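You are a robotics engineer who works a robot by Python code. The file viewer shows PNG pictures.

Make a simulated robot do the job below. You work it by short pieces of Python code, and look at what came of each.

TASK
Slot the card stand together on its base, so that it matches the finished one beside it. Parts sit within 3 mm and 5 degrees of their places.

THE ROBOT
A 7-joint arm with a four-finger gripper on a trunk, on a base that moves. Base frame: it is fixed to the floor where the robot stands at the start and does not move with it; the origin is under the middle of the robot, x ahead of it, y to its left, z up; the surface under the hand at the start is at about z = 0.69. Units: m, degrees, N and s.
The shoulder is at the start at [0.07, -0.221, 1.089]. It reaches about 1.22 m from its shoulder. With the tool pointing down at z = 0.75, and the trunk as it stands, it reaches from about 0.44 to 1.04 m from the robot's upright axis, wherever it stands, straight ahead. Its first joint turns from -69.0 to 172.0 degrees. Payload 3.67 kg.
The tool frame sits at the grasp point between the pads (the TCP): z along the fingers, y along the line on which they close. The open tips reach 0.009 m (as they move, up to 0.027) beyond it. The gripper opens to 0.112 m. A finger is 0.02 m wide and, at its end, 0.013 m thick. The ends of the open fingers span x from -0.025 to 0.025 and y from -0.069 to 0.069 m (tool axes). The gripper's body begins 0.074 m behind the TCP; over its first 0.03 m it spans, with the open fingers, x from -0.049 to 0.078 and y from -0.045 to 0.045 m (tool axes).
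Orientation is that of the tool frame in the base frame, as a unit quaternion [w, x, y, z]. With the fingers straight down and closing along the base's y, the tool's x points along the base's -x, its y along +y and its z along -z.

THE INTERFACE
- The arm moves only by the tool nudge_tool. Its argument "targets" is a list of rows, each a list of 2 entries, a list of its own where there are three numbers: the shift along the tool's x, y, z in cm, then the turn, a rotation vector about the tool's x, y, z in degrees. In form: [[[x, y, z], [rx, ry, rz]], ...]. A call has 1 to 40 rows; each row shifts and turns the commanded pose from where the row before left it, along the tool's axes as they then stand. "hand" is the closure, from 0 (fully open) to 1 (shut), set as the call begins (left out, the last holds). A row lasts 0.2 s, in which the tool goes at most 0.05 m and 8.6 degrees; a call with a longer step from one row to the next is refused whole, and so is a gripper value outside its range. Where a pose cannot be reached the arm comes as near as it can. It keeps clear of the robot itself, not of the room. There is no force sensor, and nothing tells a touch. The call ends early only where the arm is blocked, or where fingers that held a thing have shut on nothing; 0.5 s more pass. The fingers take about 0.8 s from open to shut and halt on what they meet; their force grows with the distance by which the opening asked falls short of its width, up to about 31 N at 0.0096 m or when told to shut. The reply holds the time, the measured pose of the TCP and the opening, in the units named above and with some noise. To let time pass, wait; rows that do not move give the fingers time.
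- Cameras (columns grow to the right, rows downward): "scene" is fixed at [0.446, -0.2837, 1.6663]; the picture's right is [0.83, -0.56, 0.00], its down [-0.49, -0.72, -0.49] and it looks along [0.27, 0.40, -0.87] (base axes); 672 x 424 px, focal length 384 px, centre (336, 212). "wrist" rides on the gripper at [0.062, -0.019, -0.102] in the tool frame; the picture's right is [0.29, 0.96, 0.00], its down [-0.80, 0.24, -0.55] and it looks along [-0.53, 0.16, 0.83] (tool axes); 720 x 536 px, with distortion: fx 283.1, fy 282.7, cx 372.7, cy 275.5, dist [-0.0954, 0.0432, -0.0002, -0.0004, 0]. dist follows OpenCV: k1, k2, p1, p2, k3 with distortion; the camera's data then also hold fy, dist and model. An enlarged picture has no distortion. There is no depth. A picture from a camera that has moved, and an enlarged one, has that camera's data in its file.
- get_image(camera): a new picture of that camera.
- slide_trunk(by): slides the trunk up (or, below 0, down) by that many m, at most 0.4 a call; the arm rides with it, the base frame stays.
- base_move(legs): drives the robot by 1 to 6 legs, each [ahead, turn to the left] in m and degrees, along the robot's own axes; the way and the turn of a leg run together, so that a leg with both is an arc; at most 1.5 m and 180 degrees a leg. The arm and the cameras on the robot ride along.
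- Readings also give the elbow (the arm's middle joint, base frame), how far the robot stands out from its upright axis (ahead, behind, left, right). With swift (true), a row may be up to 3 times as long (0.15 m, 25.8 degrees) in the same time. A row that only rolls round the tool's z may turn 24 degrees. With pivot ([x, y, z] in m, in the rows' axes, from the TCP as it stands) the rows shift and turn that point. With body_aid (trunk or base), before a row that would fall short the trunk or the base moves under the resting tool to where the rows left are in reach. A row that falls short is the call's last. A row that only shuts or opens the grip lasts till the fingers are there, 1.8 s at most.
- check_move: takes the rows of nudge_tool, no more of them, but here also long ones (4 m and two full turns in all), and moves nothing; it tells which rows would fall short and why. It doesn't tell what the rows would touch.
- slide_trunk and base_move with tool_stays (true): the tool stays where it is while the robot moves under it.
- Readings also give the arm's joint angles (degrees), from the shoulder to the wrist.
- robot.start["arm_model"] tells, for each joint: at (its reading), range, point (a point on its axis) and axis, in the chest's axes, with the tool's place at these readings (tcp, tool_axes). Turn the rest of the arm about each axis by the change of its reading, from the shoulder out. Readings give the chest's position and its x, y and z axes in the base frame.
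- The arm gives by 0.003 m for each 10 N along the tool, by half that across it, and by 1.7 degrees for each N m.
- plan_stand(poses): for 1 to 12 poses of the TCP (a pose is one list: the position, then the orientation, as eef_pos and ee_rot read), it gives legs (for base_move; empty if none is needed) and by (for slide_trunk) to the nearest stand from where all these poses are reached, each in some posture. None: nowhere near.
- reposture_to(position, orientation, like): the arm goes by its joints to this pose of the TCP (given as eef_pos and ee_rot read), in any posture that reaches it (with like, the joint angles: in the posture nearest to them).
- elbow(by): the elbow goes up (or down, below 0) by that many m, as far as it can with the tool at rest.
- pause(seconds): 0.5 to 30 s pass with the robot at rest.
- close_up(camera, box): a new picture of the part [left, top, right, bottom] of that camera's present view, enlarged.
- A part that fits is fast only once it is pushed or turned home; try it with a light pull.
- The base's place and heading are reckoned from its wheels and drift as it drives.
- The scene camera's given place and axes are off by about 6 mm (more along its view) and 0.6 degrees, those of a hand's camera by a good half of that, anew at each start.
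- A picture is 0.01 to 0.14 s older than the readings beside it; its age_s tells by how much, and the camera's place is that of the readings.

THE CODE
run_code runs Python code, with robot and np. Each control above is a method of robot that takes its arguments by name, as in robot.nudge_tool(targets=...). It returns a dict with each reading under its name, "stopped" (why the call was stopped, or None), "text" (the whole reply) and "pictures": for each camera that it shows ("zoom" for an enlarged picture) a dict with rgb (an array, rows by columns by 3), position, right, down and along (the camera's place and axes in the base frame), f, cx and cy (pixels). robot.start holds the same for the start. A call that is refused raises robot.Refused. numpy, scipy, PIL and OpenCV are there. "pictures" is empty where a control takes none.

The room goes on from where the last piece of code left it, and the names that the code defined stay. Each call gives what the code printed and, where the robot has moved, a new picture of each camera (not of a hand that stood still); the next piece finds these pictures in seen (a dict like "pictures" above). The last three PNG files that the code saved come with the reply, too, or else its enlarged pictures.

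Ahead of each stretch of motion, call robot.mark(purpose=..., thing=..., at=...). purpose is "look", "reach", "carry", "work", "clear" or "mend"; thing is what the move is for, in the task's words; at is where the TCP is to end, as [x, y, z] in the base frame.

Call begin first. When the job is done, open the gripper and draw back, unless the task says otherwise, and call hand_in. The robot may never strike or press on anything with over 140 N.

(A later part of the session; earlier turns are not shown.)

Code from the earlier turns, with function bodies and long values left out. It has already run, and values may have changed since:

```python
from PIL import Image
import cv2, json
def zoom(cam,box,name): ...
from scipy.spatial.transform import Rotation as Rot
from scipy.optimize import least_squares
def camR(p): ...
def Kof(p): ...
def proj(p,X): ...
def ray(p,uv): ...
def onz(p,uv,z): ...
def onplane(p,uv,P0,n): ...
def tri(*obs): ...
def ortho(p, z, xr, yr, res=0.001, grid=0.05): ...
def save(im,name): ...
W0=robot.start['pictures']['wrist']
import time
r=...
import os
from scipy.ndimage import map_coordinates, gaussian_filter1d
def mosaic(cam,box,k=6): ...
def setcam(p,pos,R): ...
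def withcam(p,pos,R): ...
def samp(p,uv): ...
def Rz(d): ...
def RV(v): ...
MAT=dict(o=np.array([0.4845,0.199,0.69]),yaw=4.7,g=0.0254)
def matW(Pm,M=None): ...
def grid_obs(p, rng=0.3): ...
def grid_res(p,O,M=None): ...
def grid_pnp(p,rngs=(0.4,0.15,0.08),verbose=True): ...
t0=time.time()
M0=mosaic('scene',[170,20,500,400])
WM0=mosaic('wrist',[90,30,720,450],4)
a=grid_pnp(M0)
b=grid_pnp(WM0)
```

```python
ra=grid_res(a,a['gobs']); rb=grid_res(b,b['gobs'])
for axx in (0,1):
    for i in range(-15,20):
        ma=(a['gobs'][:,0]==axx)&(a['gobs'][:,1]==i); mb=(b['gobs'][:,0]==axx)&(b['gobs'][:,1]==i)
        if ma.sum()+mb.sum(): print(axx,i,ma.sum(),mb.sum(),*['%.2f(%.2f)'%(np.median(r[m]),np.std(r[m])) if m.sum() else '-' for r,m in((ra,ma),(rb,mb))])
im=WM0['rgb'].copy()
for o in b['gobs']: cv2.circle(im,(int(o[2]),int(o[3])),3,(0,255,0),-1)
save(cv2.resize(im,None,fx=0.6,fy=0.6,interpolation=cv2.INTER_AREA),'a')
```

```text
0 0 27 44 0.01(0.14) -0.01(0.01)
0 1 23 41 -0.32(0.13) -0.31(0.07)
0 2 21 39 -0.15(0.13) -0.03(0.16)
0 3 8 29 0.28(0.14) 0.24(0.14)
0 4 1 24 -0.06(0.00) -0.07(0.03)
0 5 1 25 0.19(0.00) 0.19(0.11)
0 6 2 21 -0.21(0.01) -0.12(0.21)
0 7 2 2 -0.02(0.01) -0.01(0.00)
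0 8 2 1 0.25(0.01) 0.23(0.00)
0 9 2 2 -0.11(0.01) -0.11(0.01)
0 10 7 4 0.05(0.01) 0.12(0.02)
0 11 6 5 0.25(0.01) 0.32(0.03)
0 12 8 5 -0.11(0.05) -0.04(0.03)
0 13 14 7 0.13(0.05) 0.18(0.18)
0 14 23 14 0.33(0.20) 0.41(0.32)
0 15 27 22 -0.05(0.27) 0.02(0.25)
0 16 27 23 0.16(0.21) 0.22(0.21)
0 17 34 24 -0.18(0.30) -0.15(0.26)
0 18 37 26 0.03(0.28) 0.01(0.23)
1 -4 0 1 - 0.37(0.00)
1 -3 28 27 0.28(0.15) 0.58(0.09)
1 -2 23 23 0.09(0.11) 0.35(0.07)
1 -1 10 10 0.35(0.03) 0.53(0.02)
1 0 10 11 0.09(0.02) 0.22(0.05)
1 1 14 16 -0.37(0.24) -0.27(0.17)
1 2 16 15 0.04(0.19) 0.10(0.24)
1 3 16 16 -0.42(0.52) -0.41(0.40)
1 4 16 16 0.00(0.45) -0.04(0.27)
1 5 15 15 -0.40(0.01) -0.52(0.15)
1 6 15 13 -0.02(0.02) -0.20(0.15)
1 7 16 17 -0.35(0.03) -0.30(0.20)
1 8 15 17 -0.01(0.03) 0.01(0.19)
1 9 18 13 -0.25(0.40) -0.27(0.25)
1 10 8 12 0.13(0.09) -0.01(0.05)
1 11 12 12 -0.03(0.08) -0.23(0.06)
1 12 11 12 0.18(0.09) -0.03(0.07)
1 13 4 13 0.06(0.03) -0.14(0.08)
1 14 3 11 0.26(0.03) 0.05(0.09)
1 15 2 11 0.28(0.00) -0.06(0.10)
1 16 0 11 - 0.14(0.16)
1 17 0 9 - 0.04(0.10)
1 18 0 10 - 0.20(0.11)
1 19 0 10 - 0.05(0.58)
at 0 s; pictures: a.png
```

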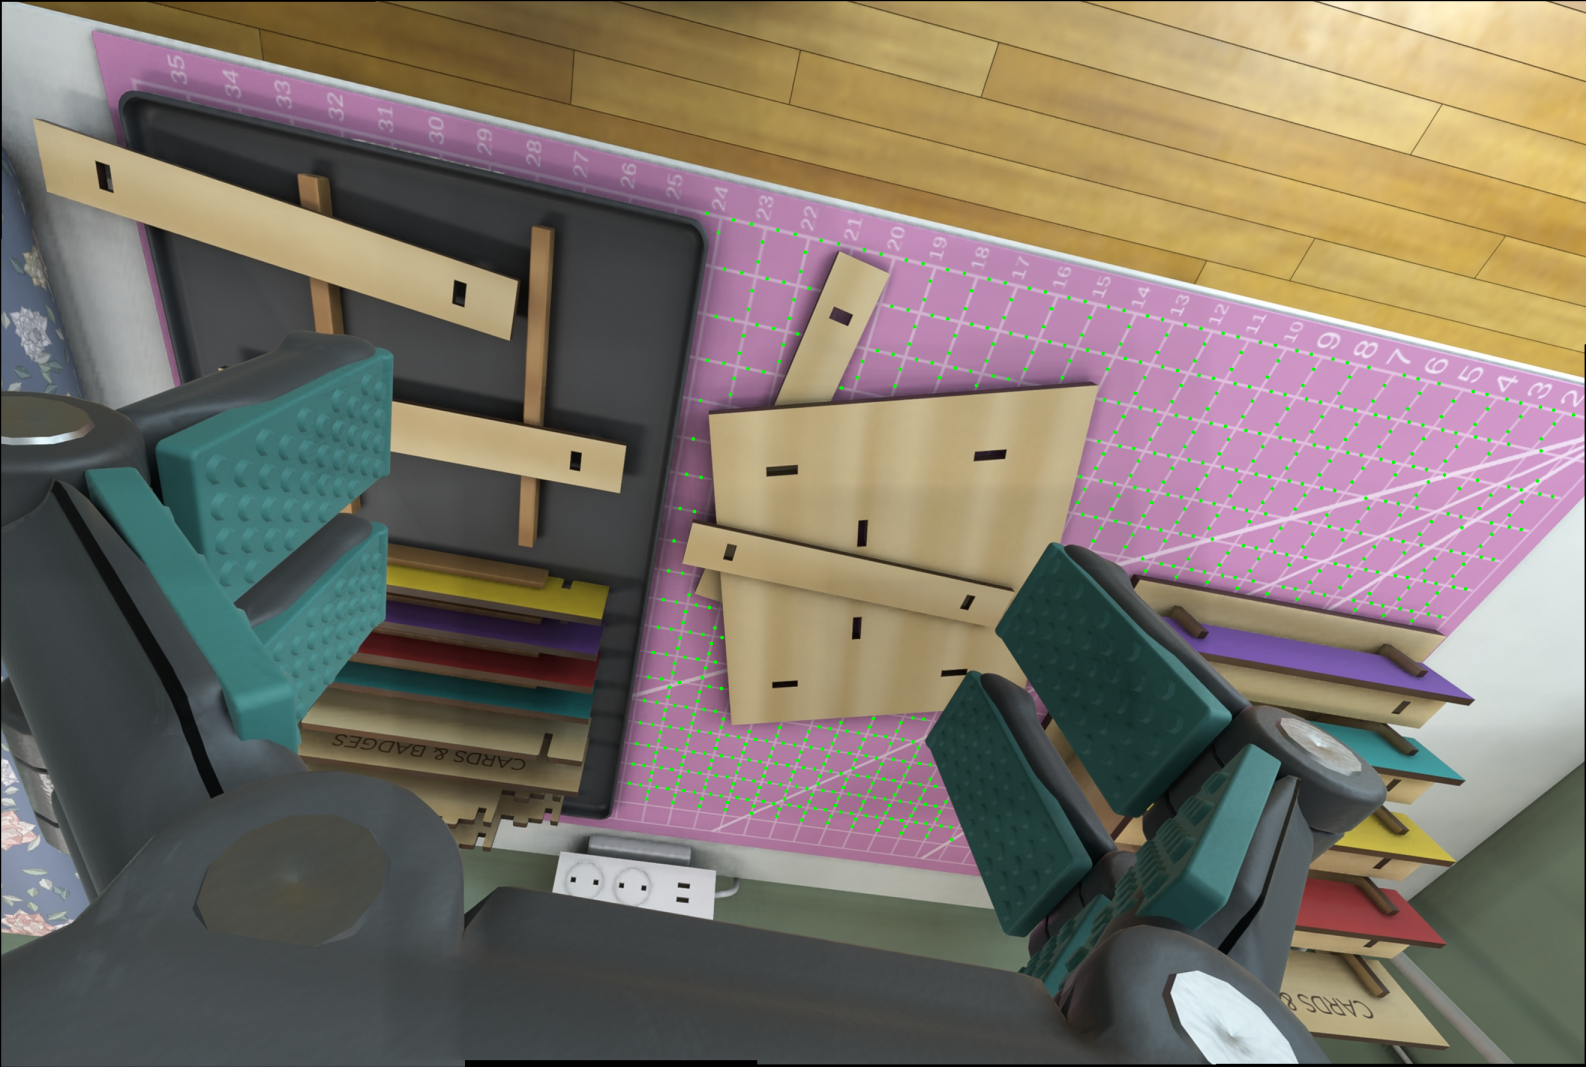

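```python
MAT=dict(o=np.array([0.4755,0.197,0.6925]),yaw=5.2,g=0.0254,off=np.zeros((2,60)))
def grid_res(p,O,M=None):
    M=M or MAT
    X=onz(p,O[:,2:],M['o'][2]); Pm=((X-M['o'])@Rz(M['yaw']))[:,:2]/M['g']
    a_=O[:,0].astype(int)
    return (Pm[np.arange(len(O)),a_]-O[:,1])*M['g']*1000-M['off'][a_,O[:,1].astype(int)+20]
def bundle_grid(ps):
    init=[(p['position'].copy(),camR(p)) for p in ps]; n=len(ps)
    def unpack(x):
        off=x[6*n:6*n+120].reshape(2,60).copy(); off[0]+=x[-1]*(np.arange(60)-29)
        return [withcam(p,i[0]+x[6*k:6*k+3]*1e-3,RV(x[6*k+3:6*k+6]*1e-3)@i[1]) for k,(p,i) in enumerate(zip(ps,init))],dict(MAT,off=off)
    ws=[np.ones(len(p['gobs']))/0.3 for p in ps]
    x=np.zeros(6*n+121)
    for it in range(6):
        def f(x):
            qs,M=unpack(x)
            return np.r_[np.concatenate([grid_res(q,q['gobs'],M)*w for q,w in zip(qs,ws)]),x[6*n:-1]/0.2,x[-1]/0.05]
        s=least_squares(f,x,max_nfev=6); x=s.x
        qs,M=unpack(x); rs=[grid_res(q,q['gobs'],M) for q in qs]
        sg=max(0.02,1.5*np.median(abs(np.concatenate(rs))))
        ws=[1/sg/np.sqrt(1+(r/sg/2)**4) for r in rs]
    print('mad',[np.median(abs(r)).round(3) for r in rs],'aspect',x[-1])
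    print('sd',np.sqrt(np.diag(np.linalg.inv(s.jac.T@s.jac)))[:6*n].reshape(n,6))
    MAT['off']=M['off']
    for p,q in zip(ps,qs):
        setcam(p,q['position'],camR(q))
        print(p['cam'],'dpos',(p['position']-p['raw'][0])*1000,'drot',np.degrees(Rot.from_matrix(camR(p)@p['raw'][1].T).as_rotvec()))
bundle_grid([a,b]); M0,WM0=a,b
def crop(p,c,w,h=None,s=1.0,gamma=1.0,ticks=True):
    h=h or int(w*0.75)
    c=np.array(c,float)
    if len(c)==3: c=proj(p,c)[0]
    x0,y0=c[0]-w/2,c[1]-h/2
    im=cv2.warpAffine(p['rgb'],np.array([[s,0,-x0*s],[0,s,-y0*s]]),(int(w*s),int(h*s)),flags=cv2.INTER_CUBIC)
    if gamma!=1: im=(255*(im/255.)**gamma).astype(np.uint8)
    q=dict(p); q.update(rgb=im,f=p['f']*s,cx=(p['cx']-x0)*s,cy=(p['cy']-y0)*s)
    if 'fy' in q: q['fy']=p['fy']*s
    return q
def rect(p,O,U,V,ur,vr,res=0.0002,grid=0.01,gamma=1.0):
    # view of the plane O+u*U+v*V ; right=+u, up=+v ; labels in mm
    us=np.arange(ur[0],ur[1],res); vs=np.arange(vr[1],vr[0],-res)
    UU,VV=np.meshgrid(us,vs)
    uv=proj(p,np.array(O)+UU.reshape(-1,1)*np.array(U)+VV.reshape(-1,1)*np.array(V)).astype(np.float32)
    im=cv2.remap(p['rgb'],uv[:,0].reshape(UU.shape),uv[:,1].reshape(UU.shape),cv2.INTER_CUBIC)
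    if gamma!=1: im=(255*(im/255.)**gamma).astype(np.uint8)
    if grid:
        for v in np.arange(np.ceil(vr[0]/grid)*grid,vr[1],grid):
            r=int(round((vr[1]-v)/res)); cv2.putText(im,'%d'%round(v*1000),(2,r+4),0,0.4,(0,255,0),1)
            for u in np.arange(np.ceil(ur[0]/grid)*grid,ur[1],grid):
                cv2.drawMarker(im,(int(round((u-ur[0])/res)),r),(0,255,0),cv2.MARKER_CROSS,3,1)
        for u in np.arange(np.ceil(ur[0]/grid)*grid,ur[1],grid):
            cv2.putText(im,'%d'%round(u*1000),(int(round((u-ur[0])/res))-10,12),0,0.4,(0,255,0),1)
    return im
c1=crop(M0,[1400,1170],520,420,2.5,0.7); c2=crop(WM0,[850,1180],560,560,2.2,0.7)
save(c1['rgb'],'c1'); save(c2['rgb'],'c2')
```

```text
mad [np.float64(0.011), np.float64(0.012)] aspect 0.08048250191816023
sd [[0.0813 0.1667 0.2291 0.032  0.027  0.014 ]
 [0.0703 0.0852 0.1025 0.0212 0.0198 0.0086]]
scene dpos [ 0.4646 -1.1095  5.1176] drot [-0.219   0.048   0.3031]
wrist dpos [-0.2597  2.5429 -1.5399] drot [ 0.1081 -0.0184 -0.2614]
at 0 s; pictures: c1.png, c2.png
```

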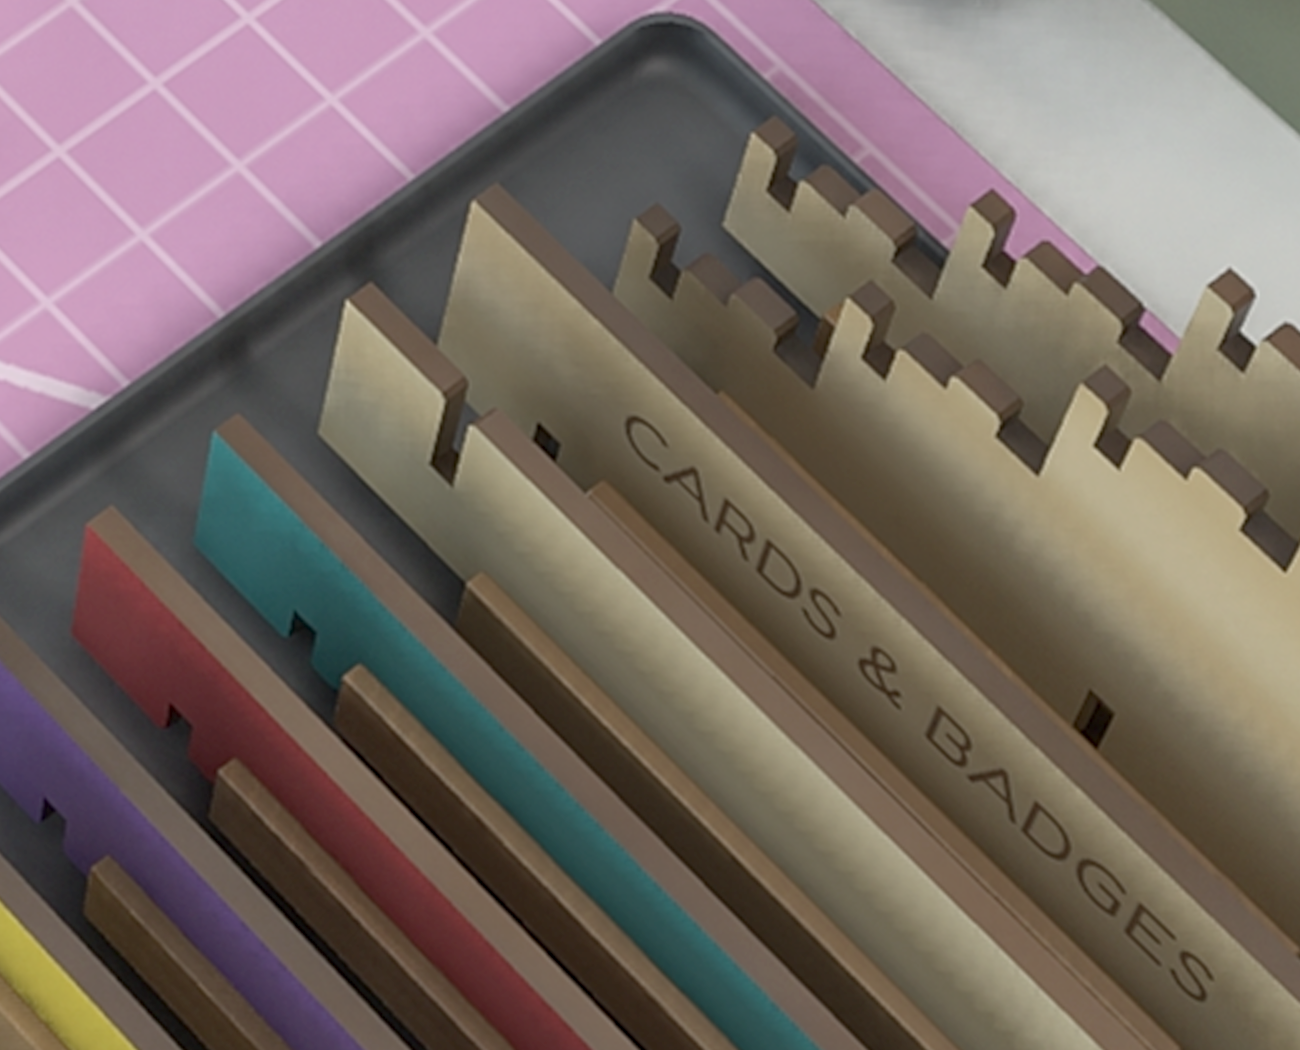

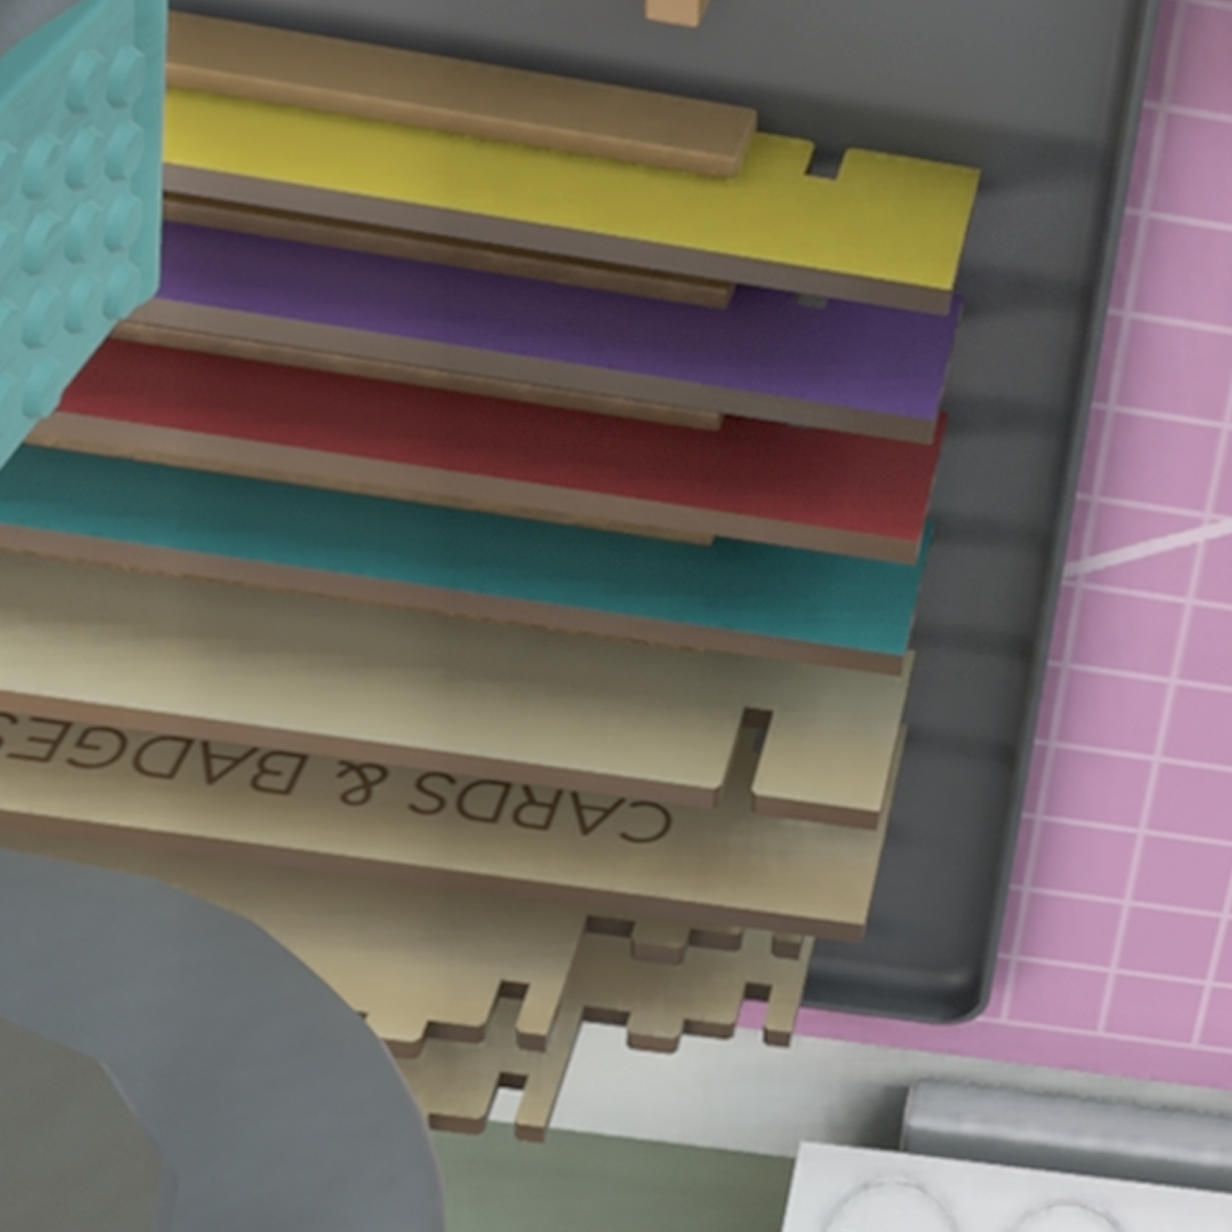

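```python
pairs={'teal TF':((215,432),(903,656)),'teal TB':((238,415),(901,675)),'teal BF':((196,549),(935,524)),'red TF':((88,524),(917,544)),'red TB':((111,507),(915,564)),
'brace TF':((347,298),(878,813)),'brace TB':((370,282),(876,829)),'brace BF':((318,433),(915,653)),'sign TF':((473,200),(864,925)),'sign TB':((497,184),(862,941)),
'brace n1':((432,463),(772,711)),'brace n2':((454,486),(744,708)),
's1 n2a':((863,357),(528,985)),'s1 n2b':((886,379),(500,981)),'s2 n1a':((767,189),(771,986)),'s2 n1b':((789,210),(745,983)),'s2 n2a':((984,263),(526,1076)),'s2 n2b':((1008,285),(499,1072))}
for k,(u,v) in pairs.items():
    X,e=tri((c1,u),(c2,v)); print(k,X,e,'mat',(X-MAT['o'])@Rz(5.2)*1000)
c3=crop(M0,[1620,1440],640,560,2,0.7)
save(c3['rgb'],'c3')
```

```text
teal TF [0.828  0.0924 0.7404] [0.23, 0.23] mat [ 341.565  -136.1652   47.9449]
teal TB [0.8338 0.093  0.74  ] [0.15, 0.15] mat [ 347.4259 -136.0548   47.5395]
teal BF [0.8286 0.0924 0.695 ] [0.78, 0.78] mat [ 342.183  -136.1344    2.461 ]
red TF [0.7968 0.0895 0.7411] [0.31, 0.31] mat [ 310.2365 -136.216    48.5965]
red TB [0.8025 0.0901 0.7407] [0.24, 0.24] mat [ 315.9901 -136.0905   48.1703]
brace TF [0.8587 0.0953 0.756 ] [0.04, 0.04] mat [ 372.4467 -136.0549   63.461 ]
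brace TB [0.8647 0.0959 0.7551] [0.14, 0.14] mat [ 378.3852 -135.9987   62.5723]
brace BF [0.8588 0.0954 0.7053] [0.27, 0.27] mat [ 372.4999 -135.9039   12.8395]
sign TF [0.8899 0.0982 0.7588] [0.21, 0.21] mat [ 403.777  -135.9531   66.2736]
sign TB [0.8962 0.0988 0.7579] [0.1, 0.1] mat [ 410.0484 -135.9442   65.3718]
brace n1 [0.8618 0.0683 0.7301] [0.16, 0.16] mat [ 373.0296 -163.164    37.5908]
brace n2 [0.8622 0.0622 0.7303] [0.01, 0.01] mat [ 372.9391 -169.284    37.7878]
s1 n2a [0.9275 0.0308 0.7608] [0.04, 0.04] mat [ 435.0735 -206.444    68.2785]
s1 n2b [0.928  0.0249 0.7608] [0.1, 0.1] mat [ 434.9934 -212.4469   68.2973]
s2 n1a [0.9541 0.0819 0.7266] [0.16, 0.16] mat [ 466.1524 -158.0125   34.089 ]
s2 n1b [0.9544 0.0757 0.7268] [0.15, 0.15] mat [ 465.971  -164.1667   34.3496]
s2 n2a [0.9588 0.0338 0.7607] [0.35, 0.35] mat [ 466.481  -206.3704   68.1743]
s2 n2b [0.9595 0.0277 0.7604] [0.39, 0.39] mat [ 466.6724 -212.4363   67.8939]
at 0 s; pictures: c3.png
```

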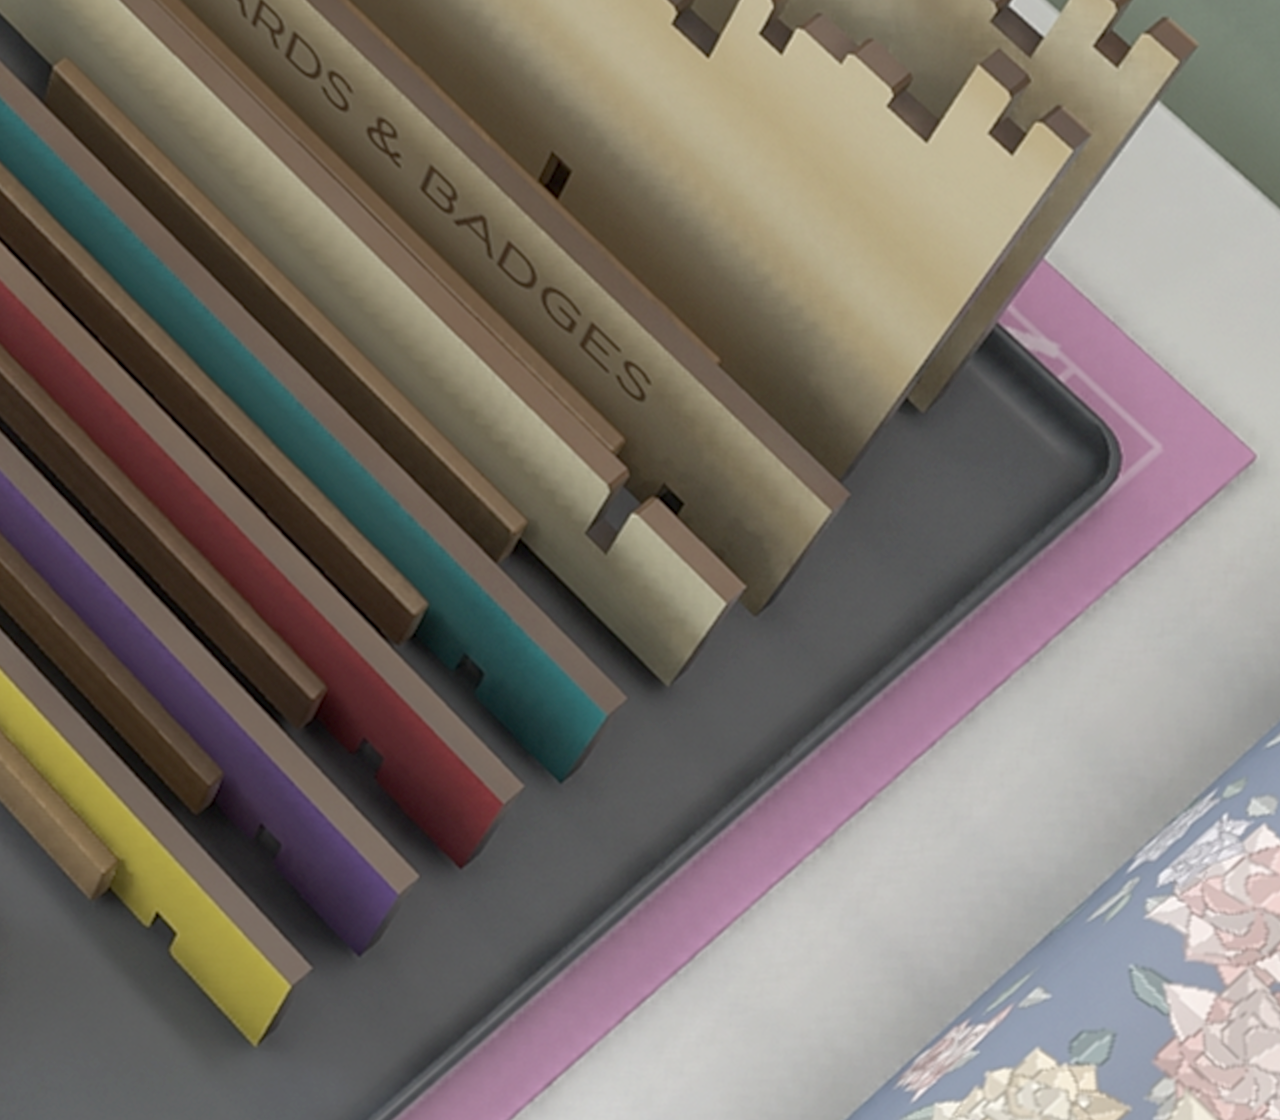

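```python
Rm=Rz(5.2); ex,ey,ez=Rm.T
def mw(x,y,z): return MAT['o']+Rm@np.array([x,y,z])*1e-3
def wm(X): return (np.array(X)-MAT['o'])@Rm*1000
save(rect(M0,mw(435.0,-258,0),-ey,ez,(-0.125,0.125),(-0.005,0.175),0.00017,gamma=0.7),'a')
i1=rect(M0,mw(372.6,-258,0),-ey,ez,(-0.135,0.135),(-0.005,0.075),0.00017,gamma=0.7)
i2=rect(M0,mw(247.8,-258,0),-ey,ez,(-0.135,0.135),(-0.005,0.06),0.00017,gamma=0.7)
i3=rect(M0,mw(403.8,-258,0),-ey,ez,(-0.135,0.135),(-0.005,0.08),0.00017,gamma=0.7)
save(np.vstack([i1,i2,i3]),'b')
save(rect(WM0,mw(466.3,-258,0),-ey,ez,(-0.115,-0.005),(0.02,0.11),0.0001,gamma=0.7),'c')
```

```text
at 0 s; pictures: a.png, b.png, c.png
```

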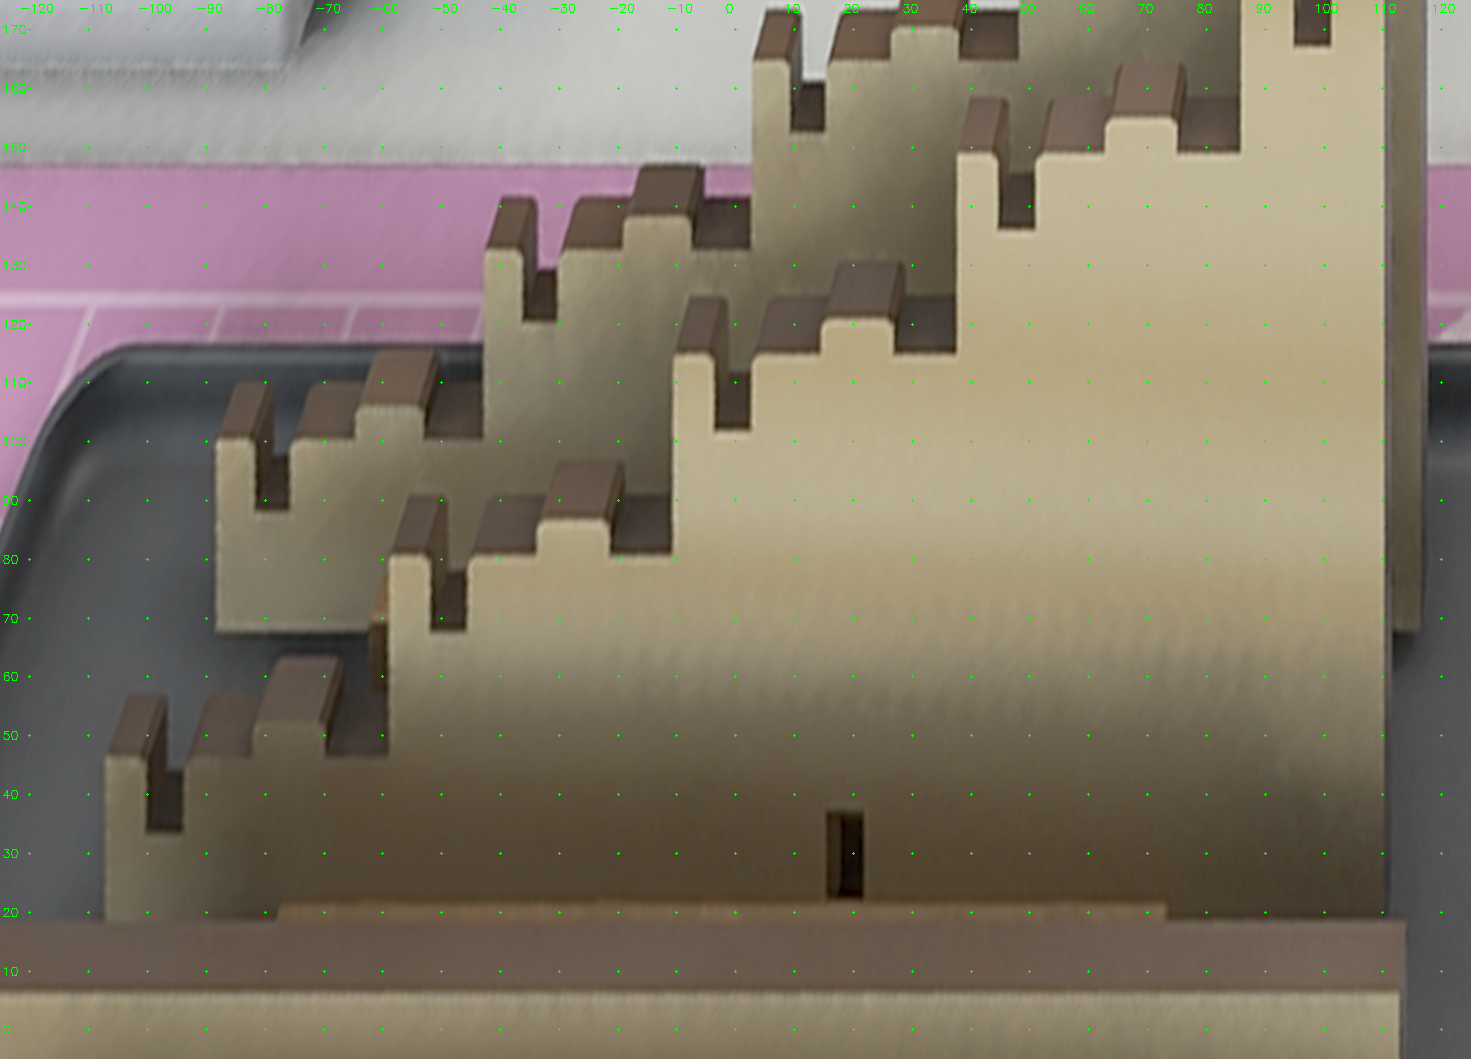

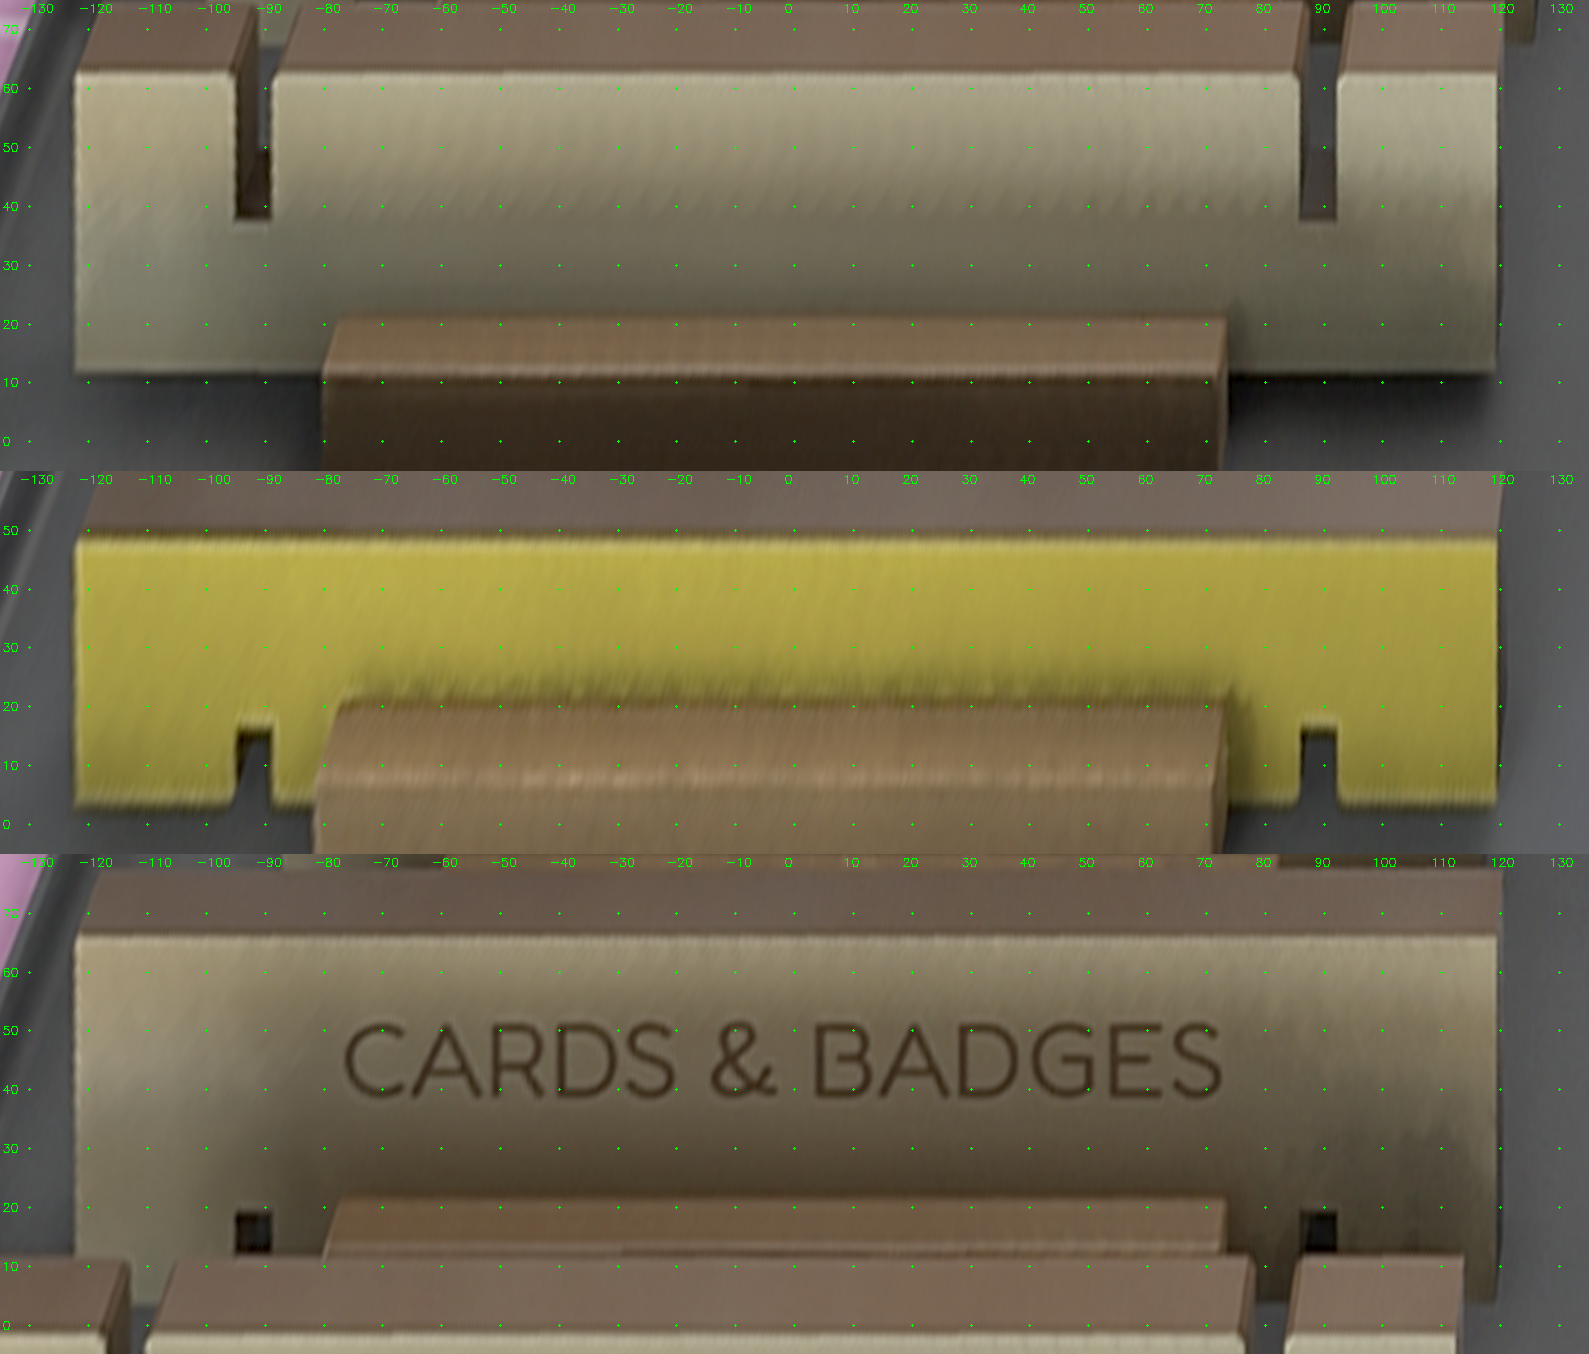

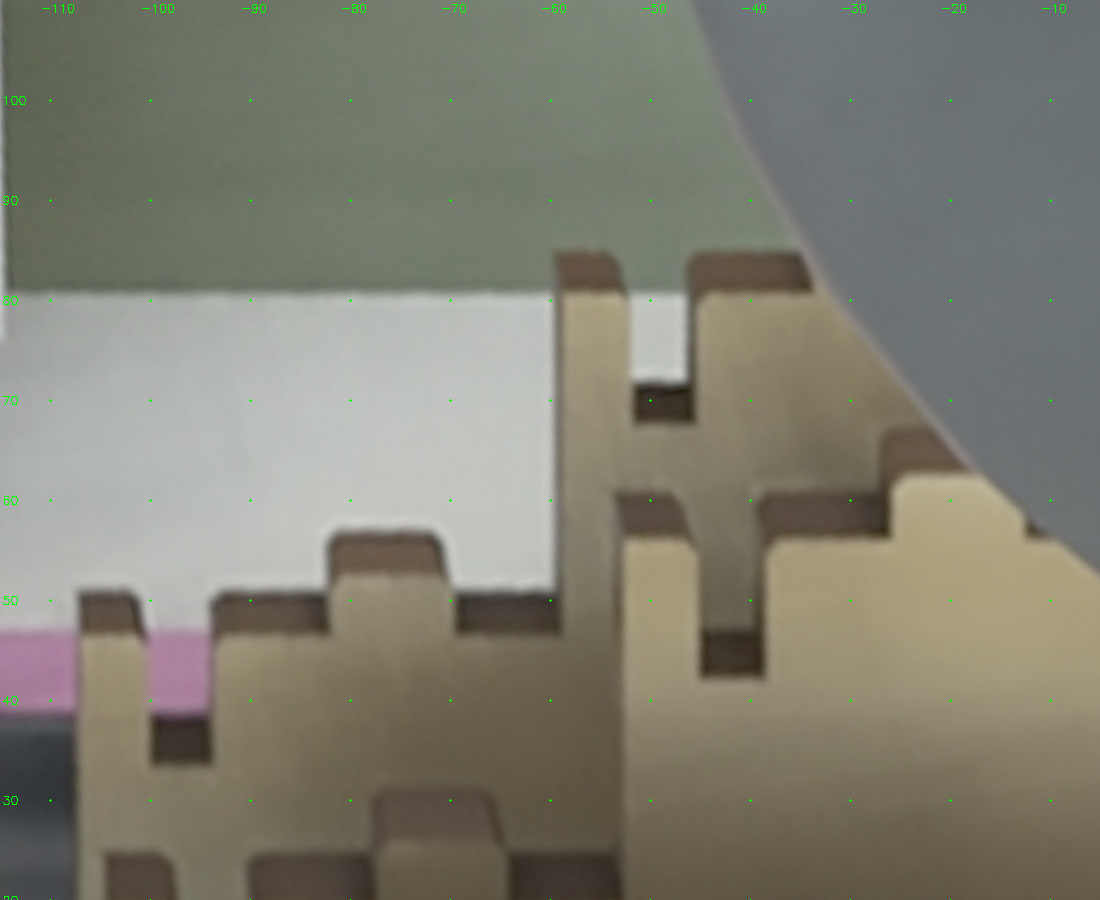

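```python
k=1980/1792
def S(u,v): return (M0,(u*k+3,v*k+3))
def Wp(u,v): return (WM0,(u/0.6,v/0.6))
cs=[crop(M0,np.array(S(*u)[1]),60,60,5) for u in [(982,895),(686,1246),(333,1010),(430,1244),(458,1294),(846,1126),(795,1155)]]
cw=[crop(WM0,np.array(Wp(*u)[1]),60,60,5) for u in [(732,725),(709,414),(1098,385),(888,272),(840,251),(682,563),(692,523)]]
save(np.vstack([np.hstack([c['rgb'] for c in cs[:4]]),np.hstack([c['rgb'] for c in cw[:4]])]),'a')
cs2=[crop(M0,np.array(S(*u)[1]),60,60,5) for u in [(837,1243),(785,1280),(795,1454),(737,1488),(1090,1917),(1028,1962)]]
cw2=[crop(WM0,np.array(Wp(*u)[1]),60,60,5) for u in [(620,493),(627,446),(510,340),(518,281),(47,192),(33,120)]]
save(np.vstack([np.hstack([c['rgb'] for c in cs[4:]+cs2[:2]]),np.hstack([c['rgb'] for c in cw[4:]+cw2[:2]])]),'b')
save(np.vstack([np.hstack([c['rgb'] for c in cs2[2:]]),np.hstack([c['rgb'] for c in cw2[2:]])]),'c')
```

```text
at 0 s; pictures: a.png, b.png, c.png
```

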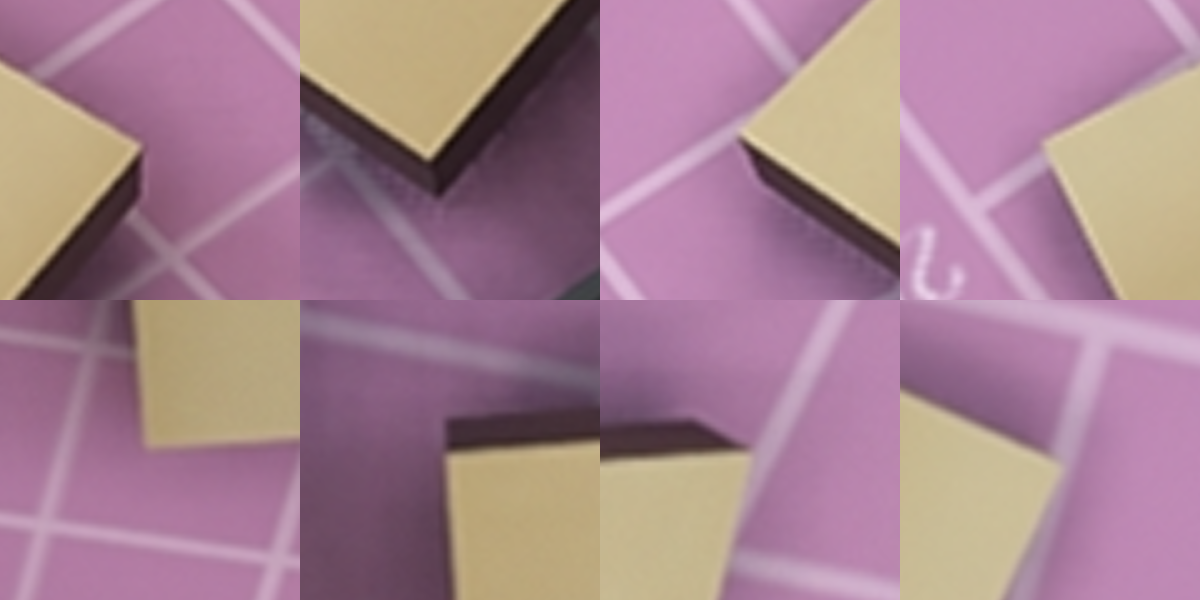

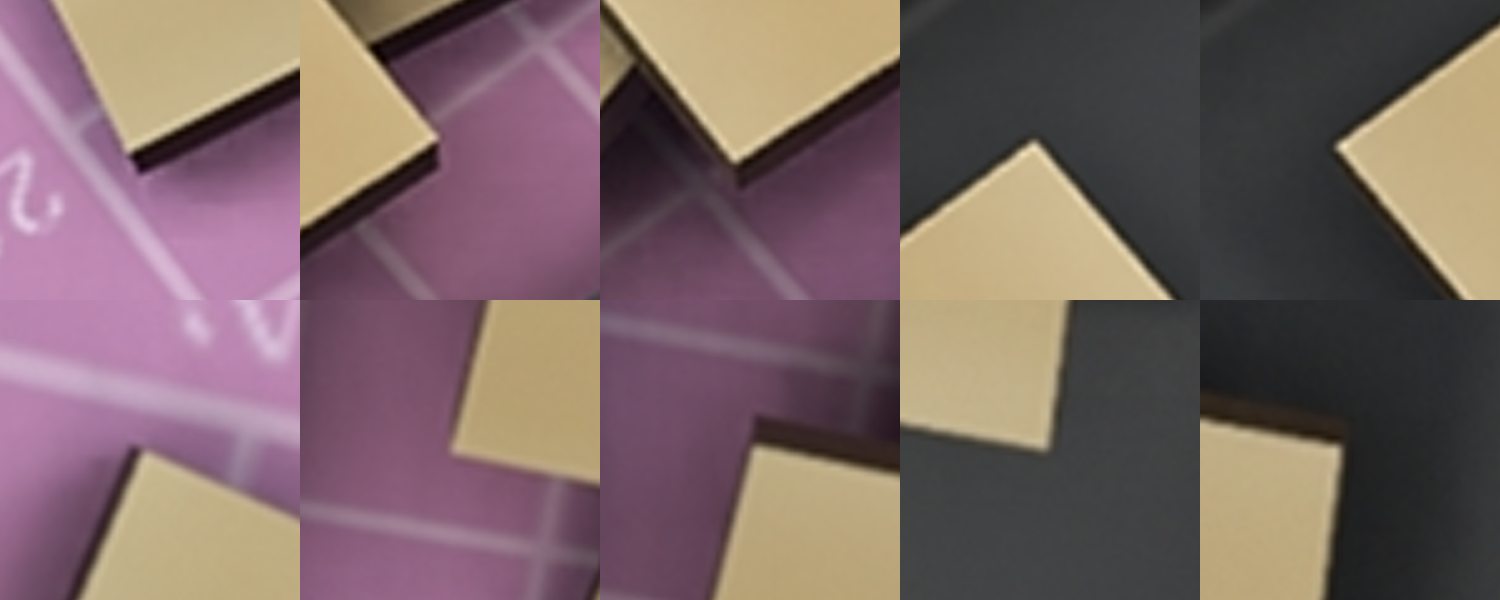

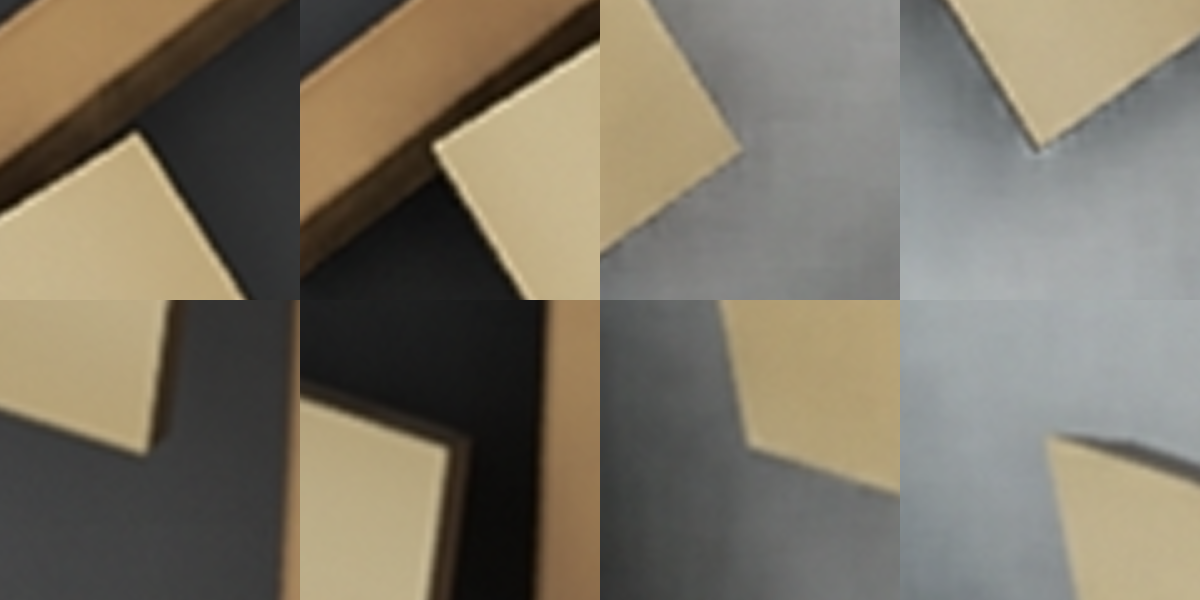

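```python
us=[(141,150),(131,161),(140,135),(144,144),(131,153),(139,139),(136,165),(135,140),(136,147),(135,130),(133,148),(143,150),(140,148)]
uw=[(147,149),(147,152),(153,151),(164,165),(141,148),(151,153),(153,144),(150,152),(142,145),(147,156),(148,149),(148,146),(147,135)]
names=['base BR far','base BR near','base near left','under a','under b','top a','top b','s2a','s2b','s1a','s1b','s1c','s1d']
C={}
for n,p,u,q,v in zip(names,cs+cs2,us,cw+cw2,uw):
    X,e=tri((p,u),(q,v)); C[n]=X; print(n,X,e,wm(X))
print(tri((cs[2],(160,183)),(cw[2],(95,120))),tri((cs[1],(138,198)),(cw[1],(146,120))))
bx=C['base BR near']-C['base near left']; by=C['base BR far']-C['base BR near']; print(np.linalg.norm(bx),np.linalg.norm(by))
bc=(C['base BR far']+C['base near left'])/2
bx/=np.linalg.norm(bx); by/=np.linalg.norm(by); print(bc,bx,by,bx@by,np.cross(bx,by))
save(rect(WM0,bc,bx,by,(-0.13,0.13),(-0.14,0.14),0.0002),'a')
sx=C['s2a']-C['s2b']; print(np.linalg.norm(sx)); sx/=np.linalg.norm(sx)
save(rect(M0,(C['s2a']+C['s2b'])/2,-ey,ex,(-0.01,0.26),(-0.03,0.03),0.00017),'b')
```

```text
base BR far [0.8318 0.2095 0.7068] [0.32, 0.32] [355.9932 -19.863   14.2635]
base BR near [0.5873 0.1187 0.7081] [0.06, 0.06] [104.1897 -88.1503  15.6059]
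base near left [0.5036 0.349  0.6969] [0.05, 0.05] [ 41.7871 148.8337   4.3899]
under a [0.4834 0.1971 0.6968] [0.05, 0.05] [ 7.8785 -0.6424  4.2976]
under b [0.4809 0.1643 0.6983] [0.17, 0.17] [  2.4068 -33.0582   5.7628]
top a [0.6907 0.1293 0.7146] [0.07, 0.07] [208.1525 -86.9057  22.0758]
top b [0.6585 0.1279 0.7142] [0.02, 0.02] [175.9551 -85.4112  21.7377]
s2a [0.6508 0.0767 0.7163] [0.08, 0.08] [ 163.667  -135.7373   23.7736]
s2b [0.6184 0.0736 0.7161] [0.03, 0.03] [ 131.1445 -135.818    23.6086]
s1a [ 0.5757 -0.0034  0.7198] [0.06, 0.06] [  81.5911 -208.6807   27.2546]
s1b [ 0.5435 -0.0032  0.7187] [0.04, 0.04] [  49.624  -205.5196   26.213 ]
s1c [ 0.572  -0.2449  0.7136] [0.0, 0.0] [  56.0401 -448.849    21.1476]
s1d [ 0.5397 -0.2444  0.7136] [0.03, 0.03] [  23.974  -445.3779   21.0668]
(array([0.5033, 0.3466, 0.6916]), [0.17, 0.17]) (array([0.5871, 0.1185, 0.7003]), [0.02, 0.02])
0.24531883698087456 0.2609021254940706
[0.6677 0.2792 0.7018] [ 0.3409 -0.939   0.0457] [ 0.9374  0.3481 -0.0051] -0.007575540778759106 [-0.0111  0.0446  0.9989]
0.0325230075789754
at 0 s; pictures: a.png, b.png
```

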